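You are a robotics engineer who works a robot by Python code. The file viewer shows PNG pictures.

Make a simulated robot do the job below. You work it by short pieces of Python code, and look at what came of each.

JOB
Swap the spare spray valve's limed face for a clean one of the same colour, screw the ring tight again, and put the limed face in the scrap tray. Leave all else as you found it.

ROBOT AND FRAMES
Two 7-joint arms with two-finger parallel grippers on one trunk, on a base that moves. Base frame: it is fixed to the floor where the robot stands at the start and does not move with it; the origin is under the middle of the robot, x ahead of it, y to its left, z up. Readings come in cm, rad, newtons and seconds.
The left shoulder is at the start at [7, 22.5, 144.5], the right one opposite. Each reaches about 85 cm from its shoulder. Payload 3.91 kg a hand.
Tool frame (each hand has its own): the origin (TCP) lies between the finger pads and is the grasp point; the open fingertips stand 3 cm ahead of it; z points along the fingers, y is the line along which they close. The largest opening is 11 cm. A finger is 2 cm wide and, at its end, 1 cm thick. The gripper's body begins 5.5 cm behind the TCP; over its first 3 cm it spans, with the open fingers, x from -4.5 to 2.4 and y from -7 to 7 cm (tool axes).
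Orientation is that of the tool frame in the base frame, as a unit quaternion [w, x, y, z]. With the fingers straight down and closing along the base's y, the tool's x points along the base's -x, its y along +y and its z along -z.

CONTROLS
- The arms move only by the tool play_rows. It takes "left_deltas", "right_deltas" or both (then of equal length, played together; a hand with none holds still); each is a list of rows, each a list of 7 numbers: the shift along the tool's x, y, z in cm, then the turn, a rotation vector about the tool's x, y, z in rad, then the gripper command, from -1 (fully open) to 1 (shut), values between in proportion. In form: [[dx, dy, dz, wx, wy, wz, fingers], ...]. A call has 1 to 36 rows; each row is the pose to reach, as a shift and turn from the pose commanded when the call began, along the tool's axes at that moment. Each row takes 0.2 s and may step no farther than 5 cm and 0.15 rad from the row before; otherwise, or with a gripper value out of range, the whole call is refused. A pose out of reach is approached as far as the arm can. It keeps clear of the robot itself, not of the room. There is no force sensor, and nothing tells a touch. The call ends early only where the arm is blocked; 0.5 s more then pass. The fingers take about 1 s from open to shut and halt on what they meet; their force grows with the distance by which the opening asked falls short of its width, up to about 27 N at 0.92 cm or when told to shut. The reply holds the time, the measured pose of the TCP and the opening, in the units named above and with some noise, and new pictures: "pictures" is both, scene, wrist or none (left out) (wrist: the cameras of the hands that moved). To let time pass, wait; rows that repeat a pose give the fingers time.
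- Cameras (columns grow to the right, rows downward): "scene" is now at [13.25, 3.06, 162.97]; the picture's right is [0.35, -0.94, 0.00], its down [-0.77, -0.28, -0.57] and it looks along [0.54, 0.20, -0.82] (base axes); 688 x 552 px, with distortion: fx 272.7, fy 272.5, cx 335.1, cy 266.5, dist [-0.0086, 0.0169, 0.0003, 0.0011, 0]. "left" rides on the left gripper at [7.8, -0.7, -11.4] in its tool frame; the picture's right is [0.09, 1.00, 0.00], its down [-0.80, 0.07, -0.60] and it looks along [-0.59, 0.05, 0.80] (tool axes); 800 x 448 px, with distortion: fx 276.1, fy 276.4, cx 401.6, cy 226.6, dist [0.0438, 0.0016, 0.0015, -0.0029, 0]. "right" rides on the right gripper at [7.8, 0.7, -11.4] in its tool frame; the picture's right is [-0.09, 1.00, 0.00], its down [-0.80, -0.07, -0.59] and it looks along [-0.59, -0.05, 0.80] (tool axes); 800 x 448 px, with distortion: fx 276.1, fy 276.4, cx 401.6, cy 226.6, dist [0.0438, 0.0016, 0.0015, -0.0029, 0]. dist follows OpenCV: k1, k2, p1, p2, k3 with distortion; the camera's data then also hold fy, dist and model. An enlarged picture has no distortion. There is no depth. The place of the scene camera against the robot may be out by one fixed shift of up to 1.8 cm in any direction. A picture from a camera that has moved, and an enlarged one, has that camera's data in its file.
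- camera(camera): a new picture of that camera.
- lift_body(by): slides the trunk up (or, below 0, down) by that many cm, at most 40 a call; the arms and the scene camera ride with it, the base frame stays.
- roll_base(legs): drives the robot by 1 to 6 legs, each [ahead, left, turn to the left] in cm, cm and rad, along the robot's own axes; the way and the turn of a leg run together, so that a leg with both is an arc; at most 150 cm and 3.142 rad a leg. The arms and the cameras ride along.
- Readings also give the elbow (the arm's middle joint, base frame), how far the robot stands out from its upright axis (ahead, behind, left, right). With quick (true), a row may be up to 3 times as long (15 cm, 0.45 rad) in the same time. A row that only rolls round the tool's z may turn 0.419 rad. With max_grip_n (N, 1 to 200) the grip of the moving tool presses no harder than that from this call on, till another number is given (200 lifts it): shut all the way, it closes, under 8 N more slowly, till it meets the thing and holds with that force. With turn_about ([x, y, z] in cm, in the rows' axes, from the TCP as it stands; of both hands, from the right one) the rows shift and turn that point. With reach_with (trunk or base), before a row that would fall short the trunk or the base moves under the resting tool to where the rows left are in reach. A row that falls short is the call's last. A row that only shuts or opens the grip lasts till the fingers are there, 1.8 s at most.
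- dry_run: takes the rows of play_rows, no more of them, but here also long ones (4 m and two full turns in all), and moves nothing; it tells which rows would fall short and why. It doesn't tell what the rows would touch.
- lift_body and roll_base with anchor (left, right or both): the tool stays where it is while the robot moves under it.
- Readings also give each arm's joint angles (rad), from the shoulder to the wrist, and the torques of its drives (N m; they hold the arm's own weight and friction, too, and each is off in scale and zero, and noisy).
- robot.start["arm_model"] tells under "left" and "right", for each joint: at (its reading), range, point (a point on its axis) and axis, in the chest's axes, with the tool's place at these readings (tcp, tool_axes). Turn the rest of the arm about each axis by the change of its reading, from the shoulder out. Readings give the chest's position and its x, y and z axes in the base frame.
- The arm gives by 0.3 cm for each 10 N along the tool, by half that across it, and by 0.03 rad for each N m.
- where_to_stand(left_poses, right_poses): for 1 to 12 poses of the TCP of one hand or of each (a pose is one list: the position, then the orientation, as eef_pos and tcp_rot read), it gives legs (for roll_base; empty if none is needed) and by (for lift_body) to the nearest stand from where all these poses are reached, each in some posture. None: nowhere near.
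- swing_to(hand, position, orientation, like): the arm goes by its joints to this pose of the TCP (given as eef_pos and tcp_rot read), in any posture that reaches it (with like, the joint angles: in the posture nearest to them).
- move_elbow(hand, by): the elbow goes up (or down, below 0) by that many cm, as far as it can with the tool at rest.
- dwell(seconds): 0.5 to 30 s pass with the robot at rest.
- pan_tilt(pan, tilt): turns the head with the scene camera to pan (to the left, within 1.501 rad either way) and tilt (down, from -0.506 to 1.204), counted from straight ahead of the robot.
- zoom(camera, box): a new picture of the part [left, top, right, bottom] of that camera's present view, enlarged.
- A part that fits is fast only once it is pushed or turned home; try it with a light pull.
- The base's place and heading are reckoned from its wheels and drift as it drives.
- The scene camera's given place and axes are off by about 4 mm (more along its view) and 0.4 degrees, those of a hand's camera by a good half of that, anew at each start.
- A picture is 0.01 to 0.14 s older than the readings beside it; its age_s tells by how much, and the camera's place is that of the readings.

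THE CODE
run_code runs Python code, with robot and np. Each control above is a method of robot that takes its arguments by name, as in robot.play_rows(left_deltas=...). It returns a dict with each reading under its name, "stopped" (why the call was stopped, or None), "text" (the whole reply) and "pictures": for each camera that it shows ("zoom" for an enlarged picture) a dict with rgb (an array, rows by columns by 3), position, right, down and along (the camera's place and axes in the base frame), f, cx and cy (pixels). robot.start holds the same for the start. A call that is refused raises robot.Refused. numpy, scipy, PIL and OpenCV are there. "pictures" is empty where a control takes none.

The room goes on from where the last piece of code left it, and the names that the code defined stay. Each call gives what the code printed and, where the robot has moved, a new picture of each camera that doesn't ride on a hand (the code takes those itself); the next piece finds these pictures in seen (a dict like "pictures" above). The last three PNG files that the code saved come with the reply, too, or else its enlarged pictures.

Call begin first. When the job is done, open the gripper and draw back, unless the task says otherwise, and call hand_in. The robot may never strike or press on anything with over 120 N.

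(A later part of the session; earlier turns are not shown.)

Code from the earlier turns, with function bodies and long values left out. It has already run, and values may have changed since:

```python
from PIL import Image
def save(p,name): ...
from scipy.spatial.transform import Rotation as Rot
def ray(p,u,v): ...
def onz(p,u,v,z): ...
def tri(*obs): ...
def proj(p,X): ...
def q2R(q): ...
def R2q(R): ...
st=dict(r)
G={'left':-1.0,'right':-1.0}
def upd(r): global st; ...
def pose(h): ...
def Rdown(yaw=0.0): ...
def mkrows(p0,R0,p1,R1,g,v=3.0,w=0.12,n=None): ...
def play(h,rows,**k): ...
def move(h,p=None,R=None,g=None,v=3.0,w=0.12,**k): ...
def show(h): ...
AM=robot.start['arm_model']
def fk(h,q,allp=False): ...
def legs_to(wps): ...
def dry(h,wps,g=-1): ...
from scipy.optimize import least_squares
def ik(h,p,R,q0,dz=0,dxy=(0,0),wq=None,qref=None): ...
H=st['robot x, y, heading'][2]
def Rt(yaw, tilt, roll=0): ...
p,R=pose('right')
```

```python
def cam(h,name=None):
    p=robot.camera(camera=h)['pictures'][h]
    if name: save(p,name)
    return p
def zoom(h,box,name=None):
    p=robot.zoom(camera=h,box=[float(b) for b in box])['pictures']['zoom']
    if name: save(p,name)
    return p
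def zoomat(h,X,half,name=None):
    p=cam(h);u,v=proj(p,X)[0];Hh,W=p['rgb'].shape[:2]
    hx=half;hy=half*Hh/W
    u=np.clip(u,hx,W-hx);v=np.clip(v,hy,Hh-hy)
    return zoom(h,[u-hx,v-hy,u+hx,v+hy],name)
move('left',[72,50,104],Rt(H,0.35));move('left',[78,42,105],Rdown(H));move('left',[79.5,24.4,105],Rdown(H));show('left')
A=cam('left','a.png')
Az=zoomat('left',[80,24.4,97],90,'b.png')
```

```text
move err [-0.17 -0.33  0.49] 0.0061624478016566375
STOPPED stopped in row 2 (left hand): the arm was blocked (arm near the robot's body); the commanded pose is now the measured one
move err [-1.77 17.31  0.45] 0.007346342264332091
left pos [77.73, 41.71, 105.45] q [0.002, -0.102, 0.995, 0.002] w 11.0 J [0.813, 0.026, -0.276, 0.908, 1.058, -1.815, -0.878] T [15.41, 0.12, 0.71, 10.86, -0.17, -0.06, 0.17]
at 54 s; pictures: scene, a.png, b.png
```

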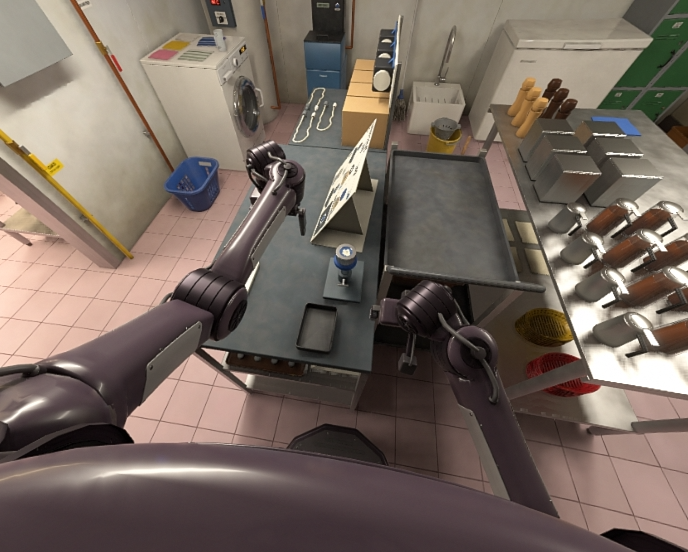

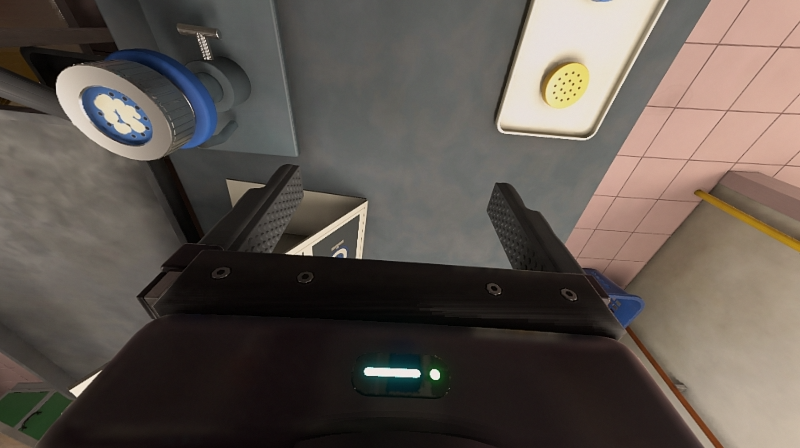

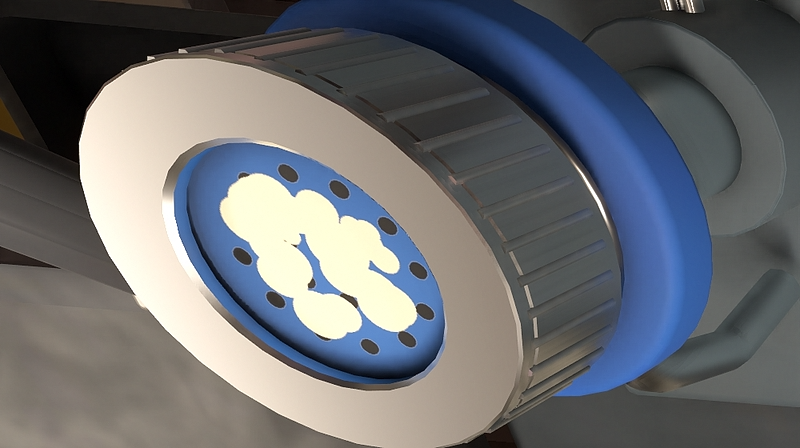

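```python
p,R=pose('left');q0=np.array(st['left_joint angles']);print(st['left_elbow'])
for P in (p,[80,24.4,105],[80,24.4,95.5]):
  print(P)
  for j5 in(1.05,0.7,0.35,0,-0.35,-0.7,-1.0):
    qr=q0.copy();qr[4]=j5
    q,e=ik('left',P,R,qr,wq=[0,0,0,0,5,0,0],qref=qr);print(j5,q,round(e,2),fk('left',q,True)[2][3])
```

```text
[45.37, 34.08, 121.22]
[ 77.73  41.71 105.45]
1.05 [ 0.821  0.015 -0.254  0.884  1.05  -1.792 -0.883] 0.0 [ 45.75   34.024 121.495]
0.7 [ 0.744  0.028 -0.186  1.014  0.7   -1.793 -0.578] 0.0 [ 44.157  34.228 119.789]
0.35 [ 0.7    0.023 -0.093  1.084  0.35  -1.788 -0.294] 0.0 [ 43.243  34.039 118.852]
0 [ 0.685  0.009  0.006  1.107  0.    -1.786 -0.019] 0.0 [ 42.981  33.762 118.55 ]
-0.35 [ 0.7   -0.005  0.105  1.084 -0.35  -1.788  0.255] 0.0 [ 43.338  33.625 118.852]
-0.7 [ 0.745 -0.01   0.197  1.014 -0.7   -1.793  0.539] 0.0 [ 44.245  33.844 119.789]
-1.0 [ 0.808  0.     0.257  0.907 -1.    -1.793  0.799] 0.0 [ 45.381  34.527 121.197]
[80, 24.4, 105]
1.05 [ 0.846 -0.262 -0.391  0.776  1.05  -1.711 -0.604] 0.0 [ 47.044  25.665 122.823]
0.7 [ 0.766 -0.212 -0.38   0.926  0.7   -1.745 -0.284] 0.0 [ 45.549  26.845 120.782]
0.35 [ 0.72  -0.194 -0.314  1.005  0.35  -1.75   0.008] 0.0 [ 44.627  27.291 119.733]
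0 [ 0.704 -0.194 -0.23   1.03   0.    -1.751  0.29 ] 0.0 [ 44.314  27.405 119.402]
-0.35 [ 0.719 -0.2   -0.139  1.005 -0.35  -1.75   0.572] 0.0 [ 44.643  27.46  119.735]
-0.7 [ 0.768 -0.204 -0.054  0.926 -0.7   -1.745  0.864] 0.0 [ 45.627  27.733 120.788]
-1.0 [ 0.844 -0.193 -0.008  0.803 -1.    -1.721  1.136] 0.0 [ 47.014  28.431 122.459]
[80, 24.4, 95.5]
1.05 [ 0.912 -0.391  0.078  0.415  0.953 -1.196 -0.661] 0.2 [ 48.049  23.01  125.081]
0.7 [ 0.79  -0.32  -0.141  0.594  0.7   -1.378 -0.372] 0.0 [ 46.115  24.23  121.949]
0.35 [ 0.719 -0.244 -0.224  0.724  0.35  -1.465 -0.029] 0.0 [ 44.707  25.979 119.975]
0 [ 0.706 -0.195 -0.23   0.762  0.    -1.485  0.291] 0.0 [ 44.358  27.385 119.449]
-0.35 [ 0.74  -0.155 -0.227  0.724 -0.35  -1.465  0.611] 0.0 [ 44.945  28.704 119.99 ]
-0.7 [ 0.835 -0.116 -0.277  0.593 -0.7   -1.378  0.954] 0.0 [ 46.634  30.165 121.981]
-1.0 [ 1.05  -0.106 -0.552  0.289 -1.    -1.068  1.312] 0.0 [ 49.905  30.646 127.203]
at 54 s; pictures: none, as the robot has not moved
```

```python
upd(robot.move_elbow(hand='left',by=-2.6));show('left');print(st['left_elbow'])
if abs(st['left_joint angles'][4])<0.6:
    move('left',[79.5,24.4,104.5],Rdown(H),v=2);show('left')
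    A=cam('left','a.png')
    Az=zoomat('left',[80,24.4,97],90,'b.png')
```

```text
left pos [77.76, 41.67, 105.45] q [0.002, -0.102, 0.995, 0.003] w 11.0 J [0.813, 0.026, -0.276, 0.908, 1.058, -1.815, -0.878] T [15.66, 0.3, 0.32, 11.2, -0.07, -0.15, 0.18]
[45.37, 34.08, 121.22]
at 54 s; pictures: scene
```

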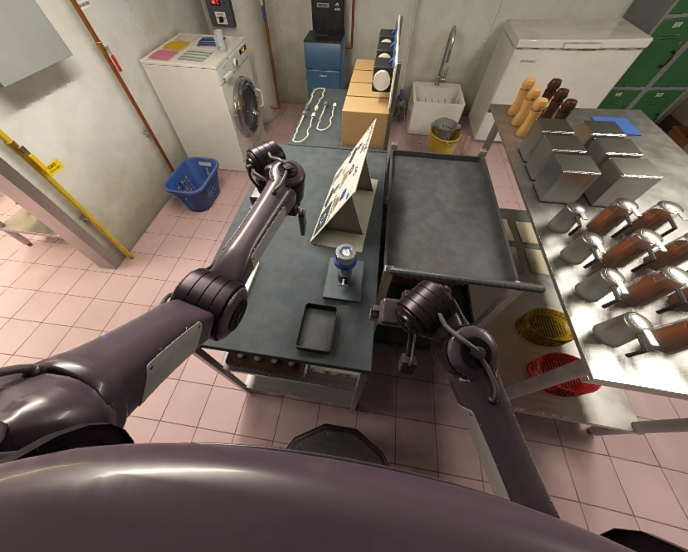

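```python
print(st['text'][-400:])
move('left',[75,48,100],Rdown(H));show('left')
p,R=pose('left');q0=np.array(st['left_joint angles'])
qr=q0.copy();qr[4]=0
q,e=ik('left',[75,48,100],Rdown(H),qr,wq=[0,0,0,0,5,0,0],qref=qr);print(q,e)
for t in np.linspace(0,1,5):print(fk('left',q0+(q-q0)*t)[0])
upd(robot.swing_to(hand='left',position=[75,48,100],orientation=R2q(Rdown(H)),like=[float(x) for x in q]));show('left')
```

```text
-0.403, -1.66, 0.826]
right_joint torques: [5.91, -1.42, 0.54, 7.63, 0.24, 0.29, -0.04]
right_elbow: [31.1, -19.82, 110.65]
trunk travel left (down, up): [-90.0, 4.0]
robot x, y, heading: [20.49, 5.52, 0.209]
stands out: [68.6, 26.5, 30.1, 33.5]
chest position: [21.29, 5.81, 140.52]
chest axes: [[0.9773, 0.2116, -0.0038], [-0.2116, 0.9773, 0.0], [0.0037, 0.0008, 1.0]]
head pan, tilt: [0.15, 0.948]
left pos [75.06, 47.98, 99.84] q [-0.001, -0.104, 0.995, -0.002] w 11.0 J [0.745, 0.035, -0.017, 0.855, 0.939, -1.621, -0.953] T [14.8, 1.62, -0.18, 11.63, -0.05, -0.13, 0.16]
[ 0.627  0.079  0.11   1.038  0.    -1.668 -0.14 ] 1.406557079479773e-14
[ 74.847  47.943 100.008]
[75.346 48.039 99.905]
[75.551 48.046 99.882]
[75.438 48.017 99.921]
[ 75.  48. 100.]
Traceback (most recent call last):
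  File "code19", line 8, in <module>
    upd(robot.swing_to(hand='left',position=[75,48,100],orientation=R2q(Rdown(H)),like=[float(x) for x in q]));show('left')
        ~~~~~~~~~~~~~~^^^^^^^^^^^^^^^^^^^^^^^^^^^^^^^^^^^^^^^^^^^^^^^^^^^^^^^^^^^^^^^^^^^^^^^^^^^^^^^^^^^^^^^
Refused: it found no way there; nothing moved
at 56 s; pictures: scene
```

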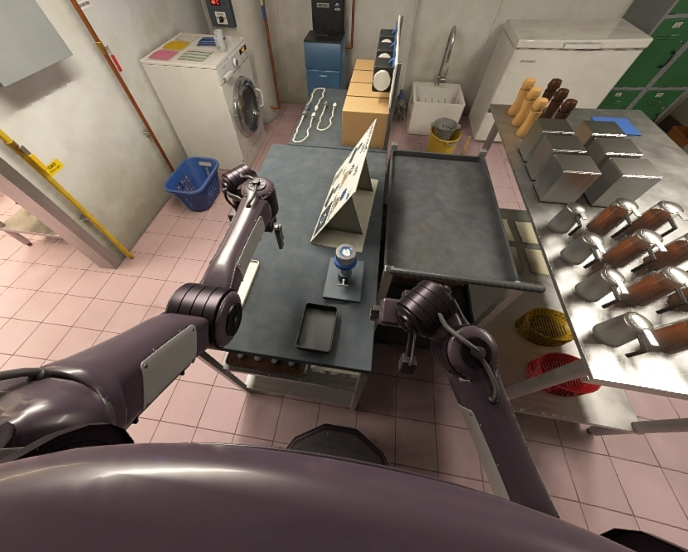

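```python
upd(robot.lift_body(by=3.9));show('left')
move('left',[75,48,101],Rdown(H));show('left')
upd(robot.move_elbow(hand='left',by=-2));show('left');print(st['left_elbow'])
dry('left',[([78,42,103.5],Rdown(H)),([80,24.4,103.5],Rdown(H)),([80,24.4,95],Rdown(H)),([80,24.4,95],Rdown(H+2)),([80,24.4,95],Rdown(H)),([80,24.4,95],Rdown(H-2))])
```

```text
left pos [75.1, 48.04, 103.66] q [-0.001, -0.104, 0.995, -0.002] w 11.0 J [0.75, 0.033, -0.016, 0.848, 0.955, -1.618, -0.969] T [15.05, 1.74, -0.49, 11.85, 0.04, -0.15, 0.11]
left pos [75.11, 48.03, 100.77] q [0.0, -0.105, 0.994, 0.002] w 11.0 J [0.749, -0.003, 0.072, 0.782, 0.887, -1.497, -0.941] T [15.13, 1.3, -0.49, 12.08, 0.04, -0.03, 0.14]
left pos [75.05, 48.1, 100.85] q [0.0, -0.105, 0.994, 0.004] w 11.0 J [0.686, 0.031, 0.044, 0.874, 0.639, -1.553, -0.696] T [15.05, 0.84, -0.25, 11.76, -0.16, -0.04, 0.14]
[42.43, 34.63, 122.25]
every row is in reach
at 58 s; pictures: scene
```

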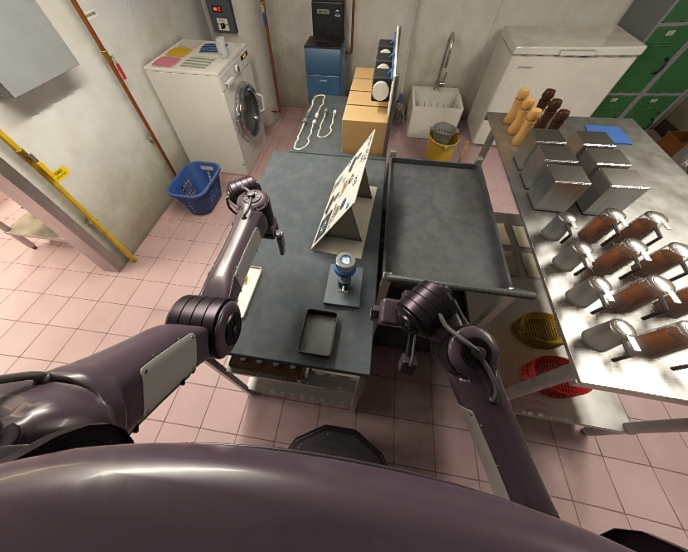

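```python
upd(robot.move_elbow(hand='left',by=-1.2));show('left')
move('left',[78,42,103.5],Rdown(H),v=2);show('left')
move('left',[79.7,24.4,103.5],Rdown(H),v=2);show('left')
A1=cam('left','a.png')
Az1=zoomat('left',[80,24.4,97],90,'b.png')
```

```text
left pos [75.1, 48.09, 100.87] q [0.0, -0.105, 0.994, 0.004] w 11.0 J [0.641, 0.058, 0.059, 0.944, 0.34, -1.583, -0.426] T [14.07, 1.47, -0.06, 12.44, -0.17, -0.05, 0.19]
left pos [78.0, 41.86, 103.51] q [0.0, -0.105, 0.995, -0.002] w 11.0 J [0.686, -0.01, -0.047, 0.951, 0.384, -1.639, -0.346] T [14.52, 0.43, 0.3, 12.45, -0.1, -0.1, 0.09]
move err [-0.42 -0.09  0.36] 0.004196900086949721
left pos [79.28, 24.31, 103.86] q [0.0, -0.105, 0.995, -0.002] w 11.0 J [0.677, -0.218, -0.304, 0.927, 0.49, -1.634, -0.122] T [14.04, -2.9, -0.05, 12.47, -0.12, -0.09, 0.14]
at 63 s; pictures: scene, a.png, b.png
```

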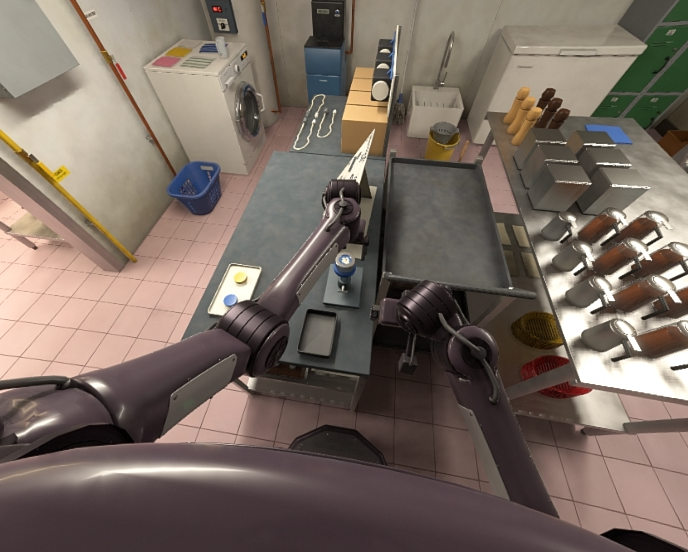

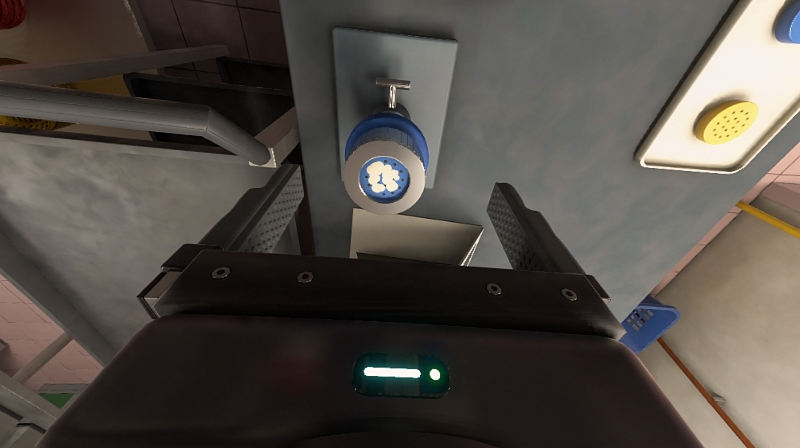

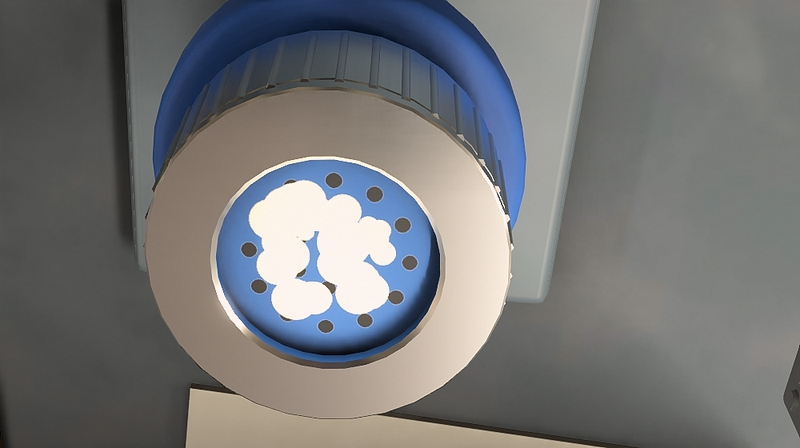

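```python
P=[79.7,24.4,103]
move('left',P,Rdown(H+1.3),w=0.14);upd(robot.dwell(seconds=0.5));show('left')
A2=cam('left');Az2=zoomat('left',[80,24,97],90,'a.png')
move('left',P,Rdown(H-1.3),w=0.14);upd(robot.dwell(seconds=0.5));show('left')
A3=cam('left','c.png');Az3=zoomat('left',[80,24,97],90,'b.png')
```

```text
move err [ 0.27  0.3  -0.36] 0.002215600149620425
left pos [80.0, 24.7, 102.66] q [0.001, -0.684, 0.73, -0.001] w 11.0 J [0.728, -0.255, -0.272, 0.806, 0.63, -1.562, 1.033] T [14.64, -3.57, -0.26, 11.82, -0.04, -0.1, 0.16]
left pos [79.55, 24.38, 103.3] q [-0.002, 0.518, 0.855, 0.0] w 11.0 J [0.728, -0.155, -0.152, 0.853, -0.611, -1.599, -0.475] T [14.34, -2.63, 0.27, 11.9, -0.02, -0.1, 0.19]
at 71 s; pictures: scene, a.png, c.png, b.png
```

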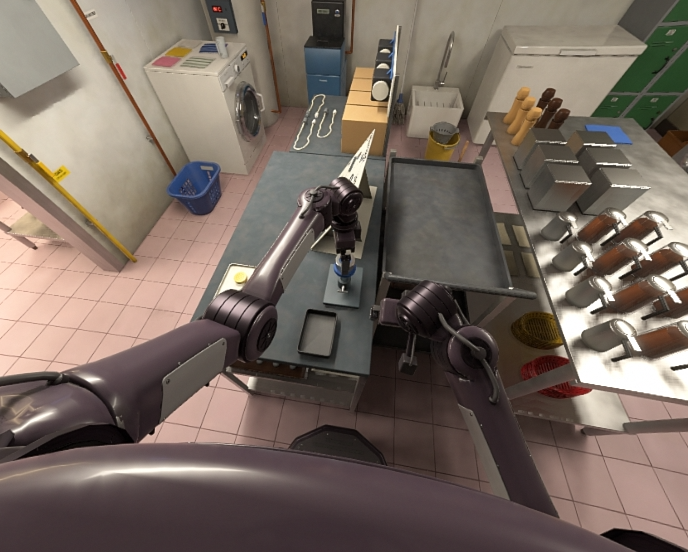

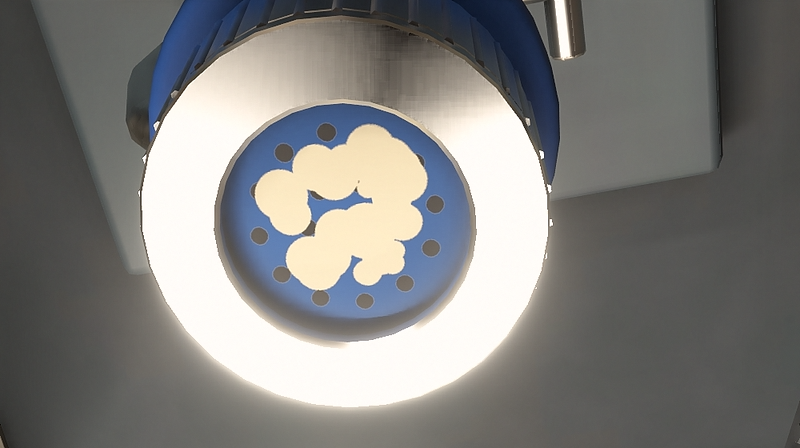

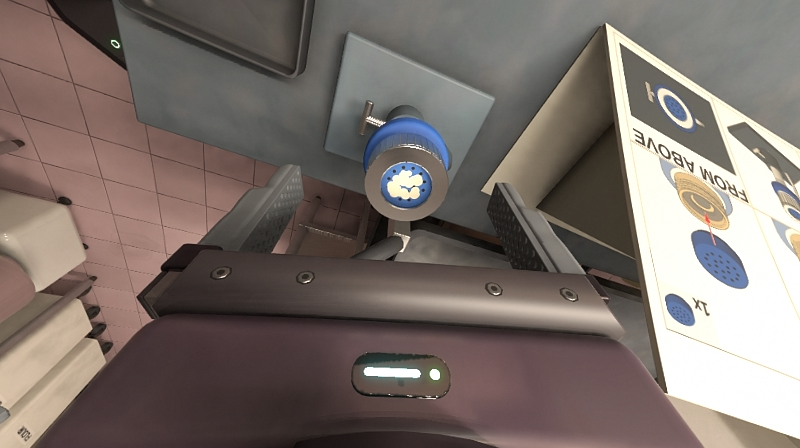

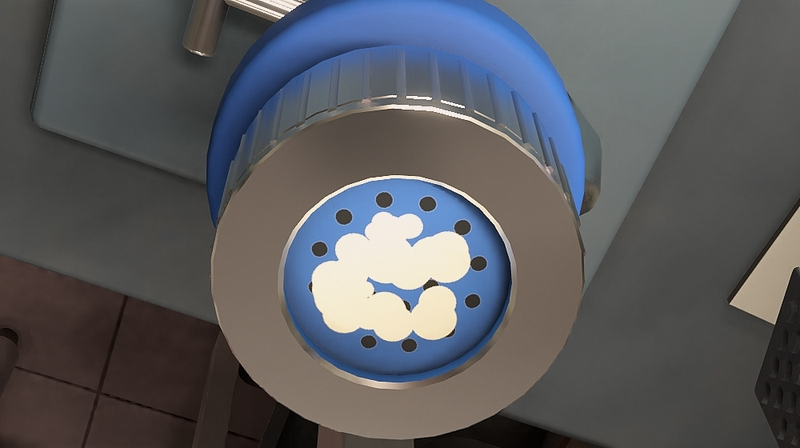

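```python
def adj(p,c):
    # c: camera-frame offset (3, cm) and rotation (3, rad)
    if c is None: return p
    M=np.array([p['right'],p['down'],p['along']]).T
    q=dict(p);q['position']=np.array(p['position'])+M@c[:3]
    M2=M@Rot.from_rotvec(c[3:]).as_matrix()
    q['right'],q['down'],q['along']=M2.T
    return q
obs=[(Az1,[(209,262),(445,260),(325,156),(328,368)],[(146,245),(512,255),(330,88),(332,418)]),
(Az2,[(214,228),(477,230),(345,99),(345,348)],[(142,215),(549,215),(345,17),(345,407)]),
(Az3,[(278,285),(517,282),(398,175),(395,389)],[(212,272),(584,270),(398,106),(395,439)]),
(Az,[(162,200),(240,138),(450,320),(375,392)],[(79,150),(190,57),(523,355),(400,158),(140,305)])]
def f(x):
    o=[]
    for p,I,O in obs:
        p=adj(p,x[5:11])
        for pts,r in((I,x[3]),(O,x[4])):
            for u,v in pts:o.append((np.linalg.norm(onz(p,u,v,x[2])[:2]-x[:2])-r)/0.04)
    return np.r_[o,x[5:8]/0.22,x[8:11]/0.004]
s=least_squares(f,[80,24,97.6,1.9,3,0,0,0,0,0,0]);print(s.x,s.fun)
print(np.sqrt(np.diag(np.linalg.inv(s.jac.T@s.jac))))
CAL={'left':s.x[5:11].copy(),'right':None}
for p,I,O in obs:
    def g(x):return [np.linalg.norm(onz(adj(p,CAL['left']),u,v,s.x[2])[:2]-x[:2])-r for pts,r in((I,x[2]),(O,x[3])) for u,v in pts]
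    print(least_squares(g,[80,24,2,3]).x)
a1,a3,a0=[adj(p,CAL['left']) for p in(A1,A3,A)]
print('plate nl',tri((a1,457,41),(a3,349,32)),'plate nr',tri((a1,333,28),(a3,325,149)),'plate fl',tri((a1,432,187),(a3,495,97),(a0,296,155)))
print('placard base',tri((a1,483,227),(a3,606,24),(a0,367,202)),tri((a1,354,209),(a3,481,191),(a0,226,180)))
```

```text
[80.5   23.642 97.524  1.875  2.895  0.278 -0.221 -0.159  0.    -0.002
  0.001] [ 0.291 -0.383 -0.089 -0.6   -0.529  0.554  0.246 -0.851  0.198 -0.307
 -0.38  -0.052 -0.049 -0.318  0.174  0.365  0.065 -0.056 -0.219  0.622
  0.312  0.492  0.419  0.519 -0.125  0.776  1.001 -0.742 -0.515  0.817
  0.911 -2.668  0.12   1.265 -1.005 -0.722  0.044 -0.408  0.275]
[0.015 0.014 0.23  0.011 0.012 0.057 0.142 0.181 0.003 0.003 0.001]
[80.484 23.642  1.867  2.889]
[80.508 23.648  1.87   2.897]
[80.506 23.635  1.879  2.913]
[80.5   23.642  1.884  2.885]
plate nl (array([71.593, 27.79 , 82.424]), [0.0, 0.0]) plate nr (array([74.11 , 16.237, 82.935]), [0.01, 0.01]) plate fl (array([86.844, 30.973, 83.25 ]), [0.08, 0.18, 0.11])
placard base (array([91.662, 40.953, 81.997]), [0.18, 0.06, 0.14]) (array([93.833, 21.824, 82.198]), [0.05, 0.09, 0.07])
at 71 s; pictures: none, as the robot has not moved
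```

```python
C=np.array([80.50,23.64])
def oncyl(p,u,v,r,c=None):
    c=C if c is None else c
    o,d=ray(p,u,v);a=d[:2]@d[:2];b=2*d[:2]@(o[:2]-c);cc=(o[:2]-c)@(o[:2]-c)-r*r
    t=(-b-np.sqrt(max(b*b-4*a*cc,0)))/(2*a);return o+t*d
cl=CAL['left']
print(oncyl(adj(Az1,cl),330,31,2.97),oncyl(adj(Az1,cl),330,82,2.97),oncyl(adj(Az3,cl),398,44,2.97),oncyl(adj(Az,cl),575,195,2.97),oncyl(adj(Az,cl),440,170,2.97))
from PIL import ImageDraw
def overlay(p,circles,name,pts=()):
    im=Image.fromarray(p['rgb']).copy();d=ImageDraw.Draw(im)
    for (c,r,z,col) in circles:
        t=np.linspace(0,2*np.pi,73);X=np.c_[c[0]+r*np.cos(t),c[1]+r*np.sin(t),np.full(73,z)]
        for u,v in proj(p,X): d.ellipse([u-1,v-1,u+1,v+1],fill=col)
    for X,col in pts:
        u,v=proj(p,X)[0];d.line([u-6,v,u+6,v],fill=col);d.line([u,v-6,u,v+6],fill=col)
    im.save(name)
overlay(adj(Az,cl),[(C,2.9,97.52,'red'),(C,2.97,94.8,'lime'),(C,3.6,93.5,'yellow')],'a.png')
Sz=zoom('scene',[325,235,370,300],'b.png')
Rz=cam('right','c.png')
```

```text
[77.658 22.779 95.069] [77.623 22.904 97.46 ] [78.914 26.151 94.902] [79.094 26.256 95.21 ] [78.38  25.72  97.335]
at 71 s; pictures: a.png, b.png, c.png
```

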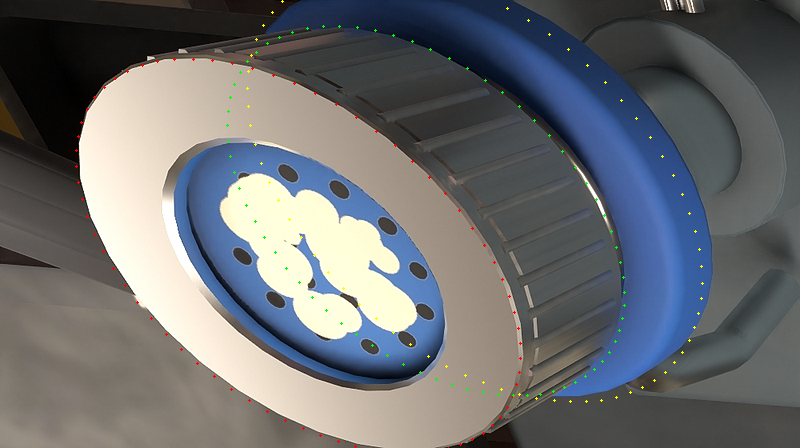

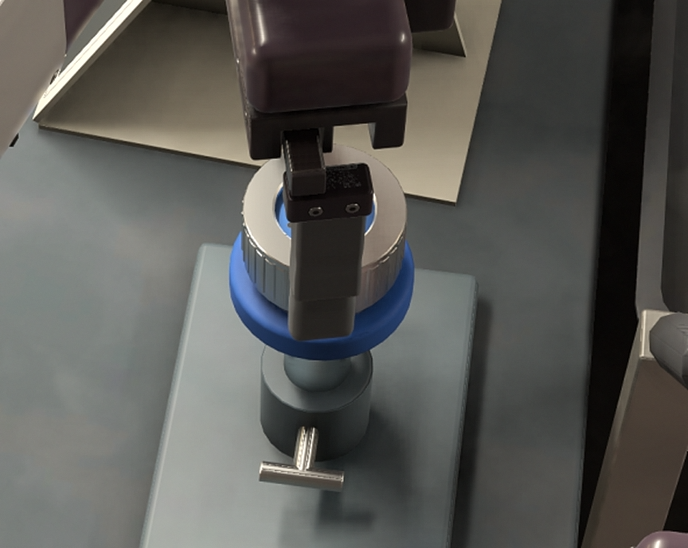

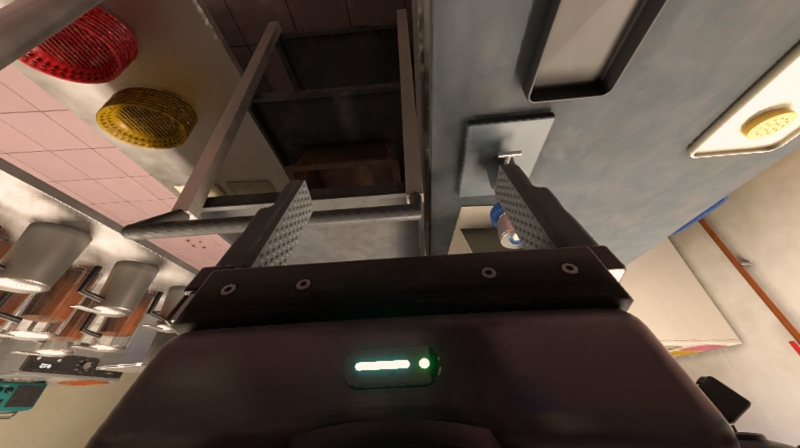

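```python
S4=cam('scene');Zh=zoom('scene',[370,255,440,311],'a.png')
print('cart post',tri((a1,262,157),(Rz,412,207)))
print('cart handle bend',tri((a1,212,122),(Rz,385,213)))
print('scrap corners',[onz(Rz,u,v,85) for u,v in[(527,100),(606,93)]], [onz(S4,u,v,85) for u,v in [(305,310),(337,312),(333,355),(298,352)]])
dry('right',[([64,4,104],Rt(0.5,0.8)),([69,9.5,101],Rt(0.9,1.2))])
```

```text
cart post (array([87.558, 10.874, 87.227]), [0.77, 0.77])
cart handle bend (array([84.72 ,  6.788, 89.95 ]), [1.79, 1.79])
scrap corners [array([69.071, 21.789, 85.   ]), array([67.39, 30.82, 85.  ])] [array([66.748, 32.408, 85.   ]), array([69.677, 22.742, 85.   ]), array([56.674, 19.092, 85.   ]), array([53.908, 28.784, 85.   ])]
every row is in reach
at 71 s; pictures: scene, a.png
```

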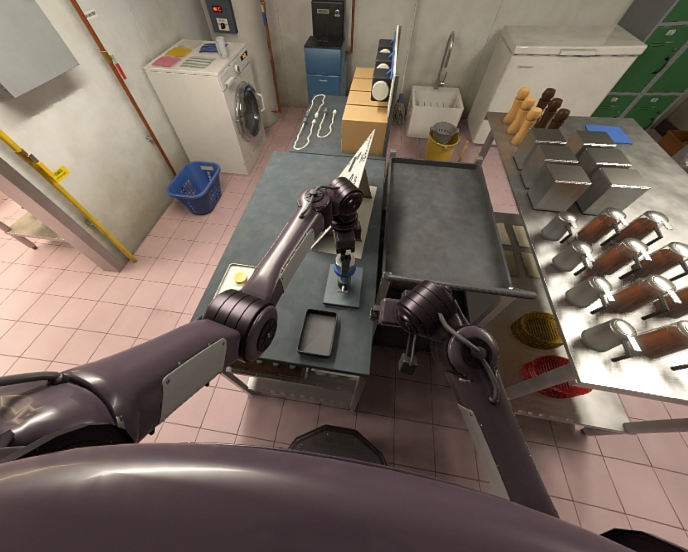

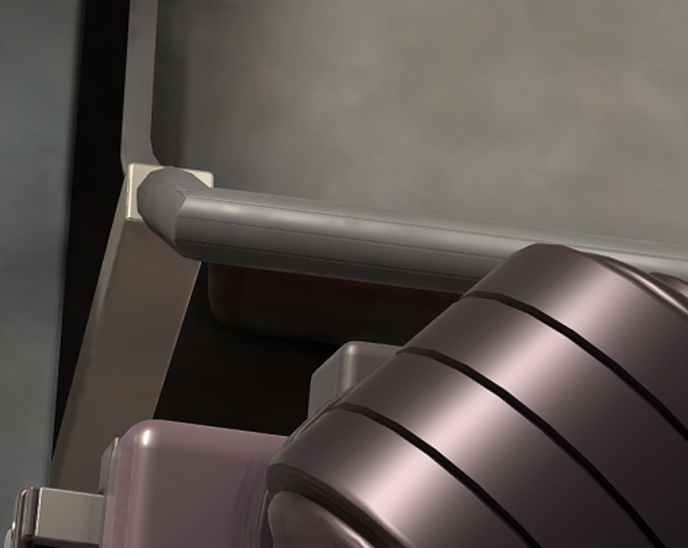

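```python
move('right',[64,4,104],Rt(0.5,0.8));move('right',[68.5,9.5,101],Rt(0.9,1.2));show('right')
B=cam('right','a.png');Bz=zoomat('right',[*C,96],70,'b.png')
```

```text
right pos [68.48, 9.55, 101.09] q [0.511, -0.361, 0.741, 0.244] w 10.99 J [0.241, 0.805, -1.15, 1.761, 0.25, -0.117, 0.668] T [8.31, 3.33, 4.86, 6.22, 1.13, 0.74, -0.01]
at 75 s; pictures: scene, a.png, b.png
```

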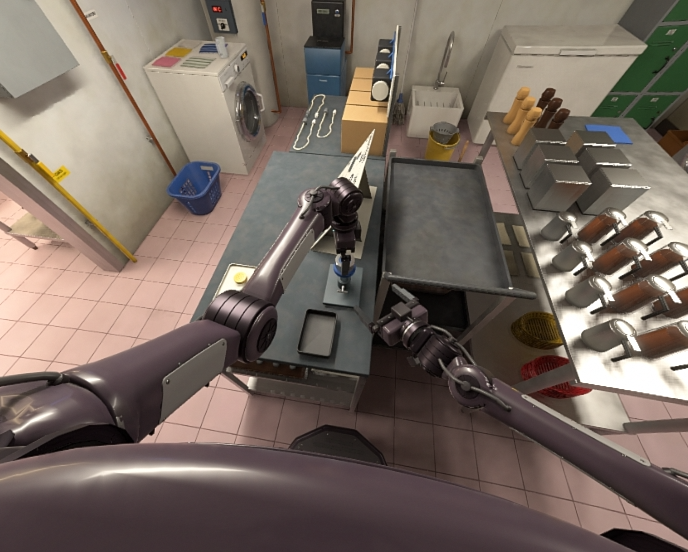

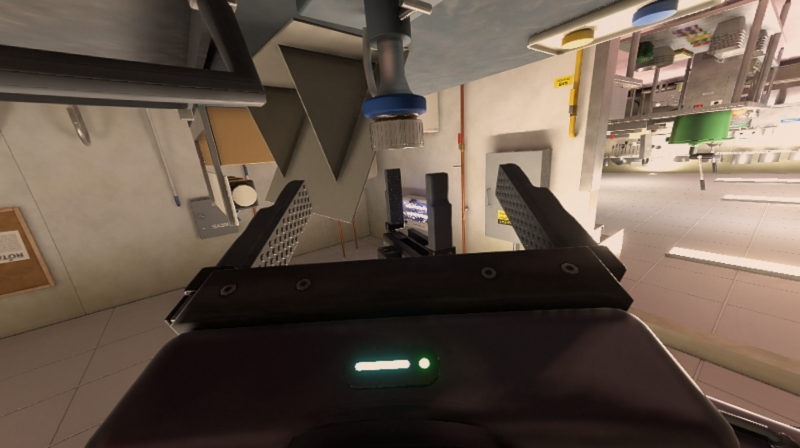

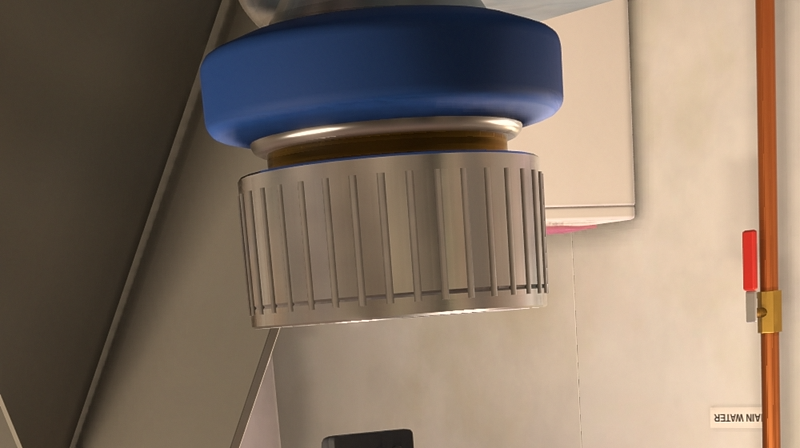

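```python
Bz_tight=Bz;B_tight=B
def save180(p,name): Image.fromarray(p['rgb'][::-1,::-1]).save(name)
def settle(h,p,R,n=3,tol=0.06,**k):
    for i in range(n):
        p0,R0=pose(h)
        if np.linalg.norm(p0-p)<tol and np.linalg.norm(Rot.from_matrix(R0.T@R).as_rotvec())<0.005:break
        rows=mkrows(p0,R0,p,R,G[h],v=1.0);play(h,rows+rows[-1:],**k)
        if st['stopped']:break
    p0,R0=pose(h);return p0-p
def yaw_of(h):
    R=pose(h)[1];return np.arctan2(-R[1,0],-R[0,0])
P=np.array([*C,102.5]);move('left',P,Rdown(H-1.8));print(settle('left',P,Rdown(H-1.8)))
P=np.array([*C,98.3]);move('left',P,Rdown(H-1.8),v=1.5);print(settle('left',P,Rdown(H-1.8)));show('left')
def roll(h,a,dz=0,step=0.15,g=None,**k):
    # a: counter-clockwise from above (tool down); dz: up
    n=int(np.ceil(abs(a)/step));g=G[h] if g is None else g
    return play(h,[[0,0,float(-dz*(i+1)/n),0,0,float(-a*(i+1)/n),g] for i in range(n)],**k)
for i in range(6):
    roll('left',0.6);print(pose('left')[0]-P,round(yaw_of('left')-H,3),st['left_joint angles'],st['chest position'])
for i in range(6):
    roll('left',-0.6);print(pose('left')[0]-P,round(yaw_of('left')-H,3),st['left_joint angles'],st['chest position'])
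save180(zoomat('right',[*C,97],110),'a.png')
```

```text
[ 0.05 -0.13  0.09]
[-0.03  0.17  0.07]
left pos [80.47, 23.81, 98.37] q [-0.003, 0.715, 0.699, -0.001] w 11.0 J [0.871, -0.131, -0.307, 0.511, -0.668, -1.33, -0.857] T [15.39, -2.03, 0.87, 11.22, -0.04, -0.15, 0.15]
[-0.1   0.2   0.15] -1.199 [0.791, -0.155, -0.25, 0.625, -0.436, -1.412, -0.489] [21.27, 5.69, 144.24]
[-0.04  0.13  0.09] -0.596 [0.735, -0.187, -0.241, 0.7, -0.148, -1.445, -0.152] [21.26, 5.67, 144.24]
[0.04 0.13 0.01] -0.003 [0.742, -0.232, -0.218, 0.67, 0.143, -1.438, 0.166] [21.28, 5.66, 144.24]
[ 0.05  0.22 -0.03] 0.601 [0.749, -0.264, -0.208, 0.648, 0.351, -1.422, 0.583] [21.34, 5.58, 144.33]
[-0.02  0.1   0.08] 1.202 [0.749, -0.258, -0.215, 0.654, 0.316, -1.428, 1.216] [21.34, 5.59, 144.32]
[-0.08  0.07  0.1 ] 1.798 [0.754, -0.271, -0.204, 0.641, 0.382, -1.421, 1.749] [21.35, 5.57, 144.34]
[-0.09  0.13  0.19] 1.195 [0.731, -0.222, -0.23, 0.691, 0.108, -1.449, 1.401] [21.34, 5.59, 144.34]
[0.   0.03 0.02] 0.599 [0.756, -0.176, -0.243, 0.674, -0.258, -1.438, 1.147] [21.34, 5.58, 144.3]
[0.06 0.09 0.04] -0.003 [0.813, -0.145, -0.267, 0.597, -0.524, -1.391, 0.796] [21.34, 5.6, 144.3]
[0.14 0.11 0.2 ] -0.601 [0.915, -0.124, -0.349, 0.454, -0.752, -1.283, 0.438] [21.29, 5.59, 144.16]
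[0.1  0.08 0.22] -1.199 [1.0, -0.126, -0.447, 0.328, -0.864, -1.169, -0.028] [21.3, 5.59, 144.16]
[0.08 0.02 0.14] -1.802 [1.016, -0.131, -0.461, 0.297, -0.86, -1.148, -0.632] [21.39, 5.74, 144.47]
at 98 s; pictures: scene, a.png
```

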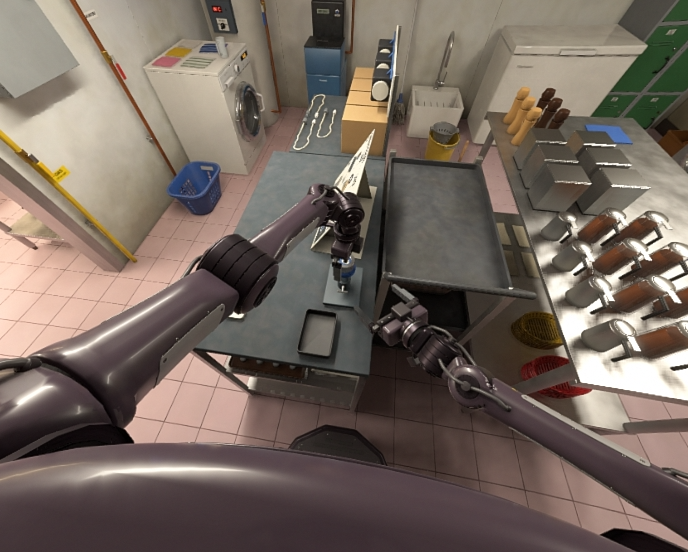

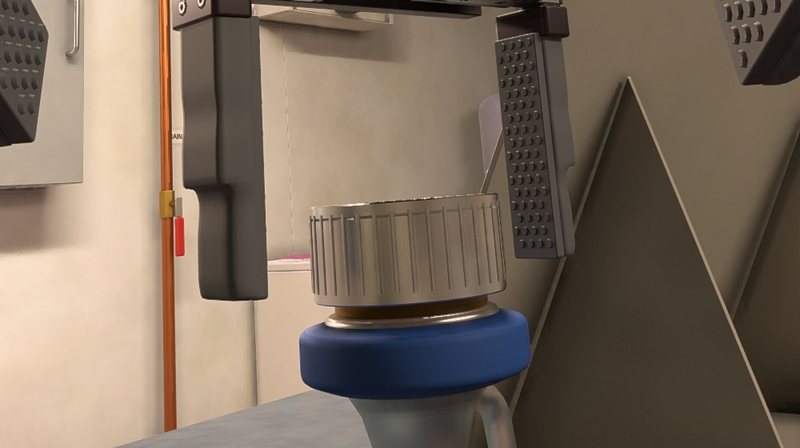

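```python
upd(robot.lift_body(by=-1.5,anchor='both'));show('left');show('right')
P=np.array([*C,98.1]);print(settle('left',P,Rdown(H-1.8)))
def grip(h,g,n=1,**k):
    G[h]=g;return play(h,[[0,0,0,0,0,0,float(g)]]*n,**k)
def gw(w): return float(1-2*w/11.0)
S_before=zoom('scene',[310,245,380,315])
grip('left',gw(7));grip('left',1,2);show('left')
save180(zoomat('right',[*C,97],110),'a.png')
roll('left',0.35,step=0.05);show('left');print(yaw_of('left')-H)
save180(zoomat('right',[*C,97],110),'b.png')
S_after=zoom('scene',[310,245,380,315])
Image.fromarray(np.hstack([S_before['rgb'],S_after['rgb']])).save('c.png')
```

```text
left pos [80.51, 23.62, 98.38] q [-0.003, 0.713, 0.701, 0.001] w 11.0 J [0.995, -0.115, -0.429, 0.377, -0.932, -1.204, -0.567] T [16.28, -1.62, 1.23, 10.33, 0.06, -0.16, 0.15]
right pos [68.51, 9.51, 101.07] q [0.511, -0.361, 0.741, 0.244] w 10.99 J [0.25, 0.829, -1.148, 1.805, 0.243, -0.145, 0.679] T [7.65, 3.44, 4.58, 6.26, 1.29, 0.86, -0.06]
[ 0.12 -0.15 -0.13]
left pos [80.6, 23.61, 98.04] q [0.0, 0.713, 0.701, -0.001] w 5.65 J [0.993, -0.117, -0.435, 0.365, -0.913, -1.189, -0.581] T [15.81, -1.61, 1.2, 10.52, -0.93, -0.21, 0.08]
left pos [80.72, 23.61, 98.07] q [0.0, 0.585, 0.811, -0.001] w 5.65 J [0.956, -0.122, -0.375, 0.412, -0.843, -1.248, -0.33] T [16.14, -1.06, 1.22, 11.53, 0.4, -0.34, 0.39]
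-1.4587981187139047
at 105 s; pictures: scene, a.png, b.png, c.png
```

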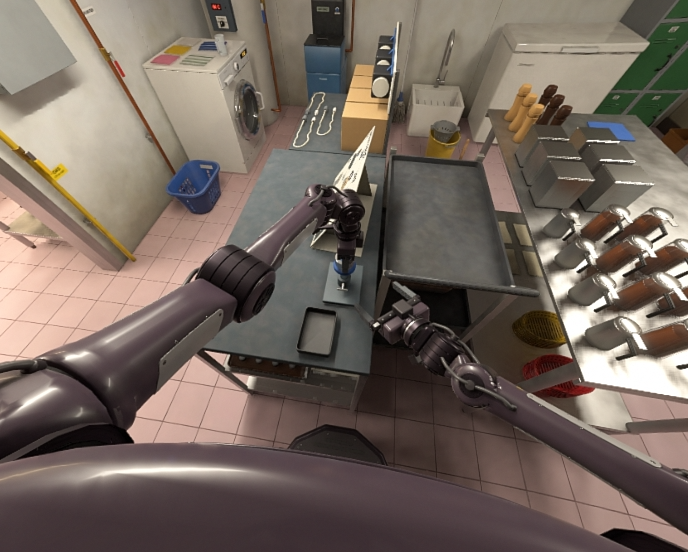

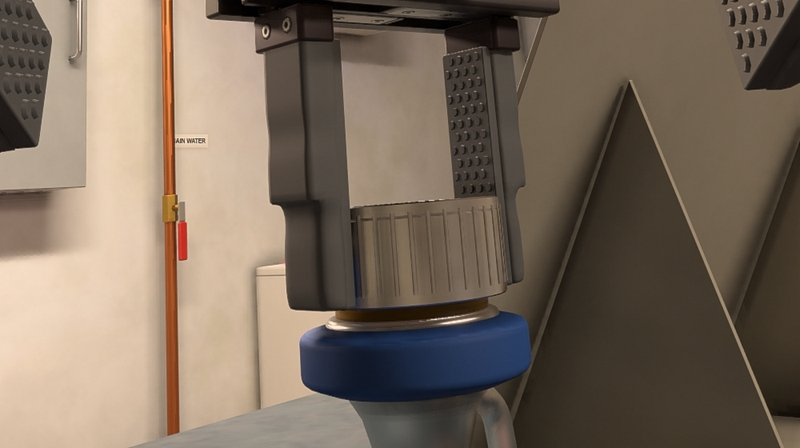

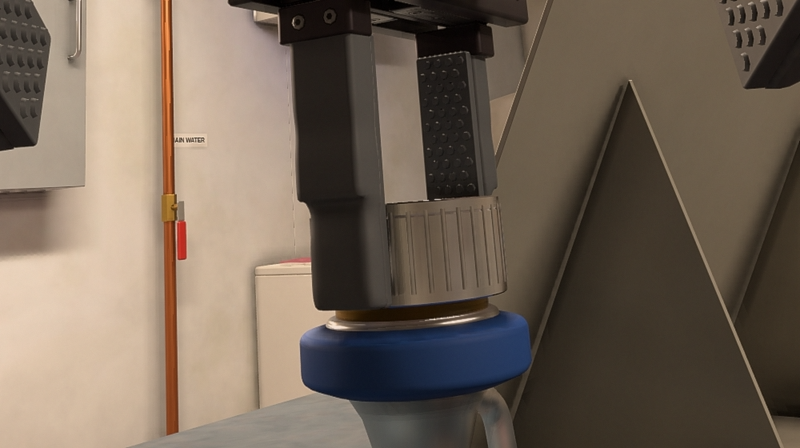

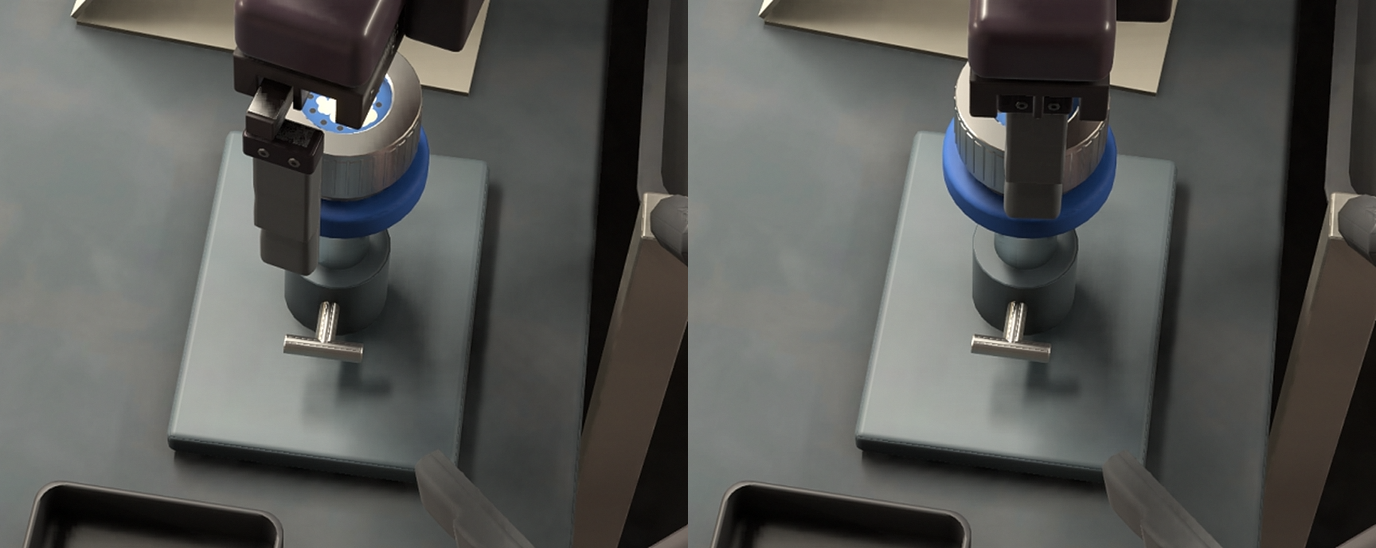

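```python
TOT=0.35
def log(tag=''):
    p=pose('left')[0];print(tag,'p',p,'yaw',round(yaw_of('left')-H,3),'w',st['left_grip_width'],'T',st['left_joint torques'],'j5',st['left_joint angles'][4])
def side(name=None,z=96.5,half=70):
    p=zoomat('right',[*C,z],half)
    if name: save180(p,name)
    return p
for i in range(6):
    roll('left',0.55,dz=0.025,step=0.11);TOT+=0.55;log()
    if st['stopped']:break
side('a.png');save180(Bz_tight,'b.png')
```

```text
p [80.9  23.68 98.1 ] yaw -0.897 w 5.65 T [13.79, -2.32, 0.89, 10.4, -0.48, -0.73, 0.27] j5 -0.702
 p [80.7  23.65 98.07] yaw -0.353 w 5.65 T [14.19, -2.39, 0.37, 11.03, -0.28, -0.68, 0.23] j5 -0.476
 p [80.67 23.75 98.06] yaw 0.2 w 5.65 T [12.89, -3.88, 0.27, 10.96, -0.44, -0.83, 0.16] j5 -0.208
 p [80.62 23.8  98.08] yaw 0.754 w 5.67 T [12.05, -5.34, -0.23, 10.82, -0.54, -1.03, 0.24] j5 0.08
 p [80.63 23.85 98.08] yaw 1.302 w 5.67 T [13.78, -4.91, -0.33, 11.18, -0.3, -0.4, 0.22] j5 0.3
 p [80.6  23.76 98.15] yaw 1.849 w 5.67 T [14.47, -4.45, -0.51, 11.17, -0.17, -0.16, 0.24] j5 0.333
at 113 s; pictures: scene, a.png, b.png
```

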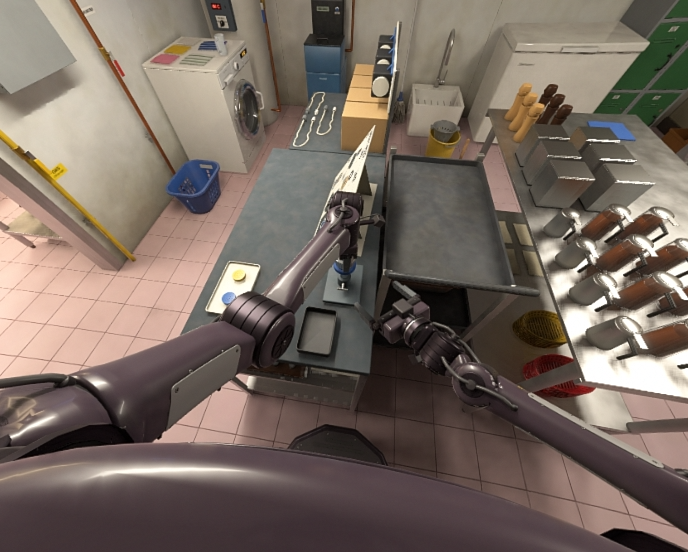

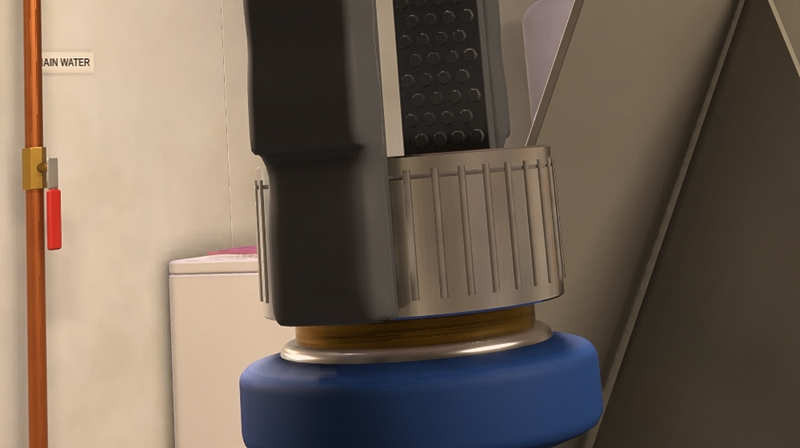

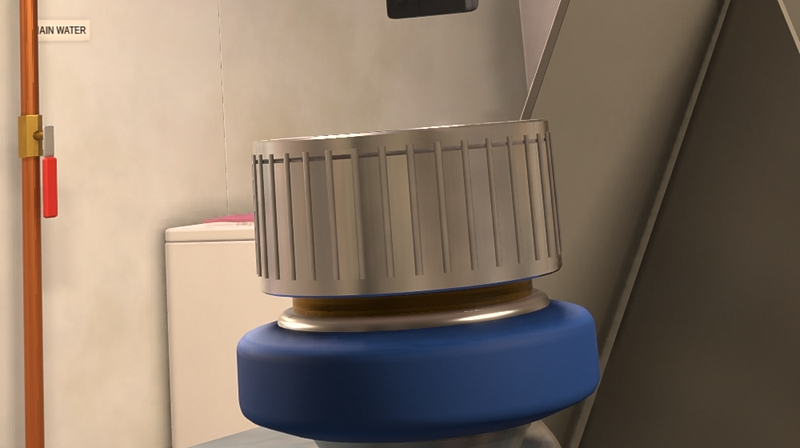

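```python
def regrip(yaw,z,wopen=8.0):
    grip('left',gw(wopen),2)
    roll('left',(H+yaw)-yaw_of('left'),step=0.3)
    e=settle('left',np.array([*C,z]),Rdown(H+yaw),tol=0.1)
    return e
print(regrip(-1.8,98.25));s1=side('a.png')
grip('left',1,2);log()
for i in range(3):
    roll('left',1.2,dz=0.055,step=0.12);TOT+=1.2;log()
    if st['stopped']:break
s2=side('b.png')
```

```text
[-0.05 -0.02  0.01]
 p [80.72 23.75 98.24] yaw -1.795 w 5.72 T [15.14, -1.97, 1.28, 9.28, -0.79, -0.21, 0.19] j5 -0.979
 p [80.76 23.79 98.28] yaw -0.596 w 5.72 T [13.23, -2.66, 0.61, 9.97, -0.89, -0.85, 0.26] j5 -0.738
 p [80.65 23.62 98.32] yaw 0.603 w 5.72 T [12.89, -3.29, 0.0, 9.86, -0.27, -1.21, 0.25] j5 -0.182
 p [80.62 23.62 98.36] yaw 1.799 w 5.72 T [13.15, -3.89, -0.39, 10.79, 0.3, -1.36, 0.28] j5 0.353
at 128 s; pictures: scene, a.png, b.png
```

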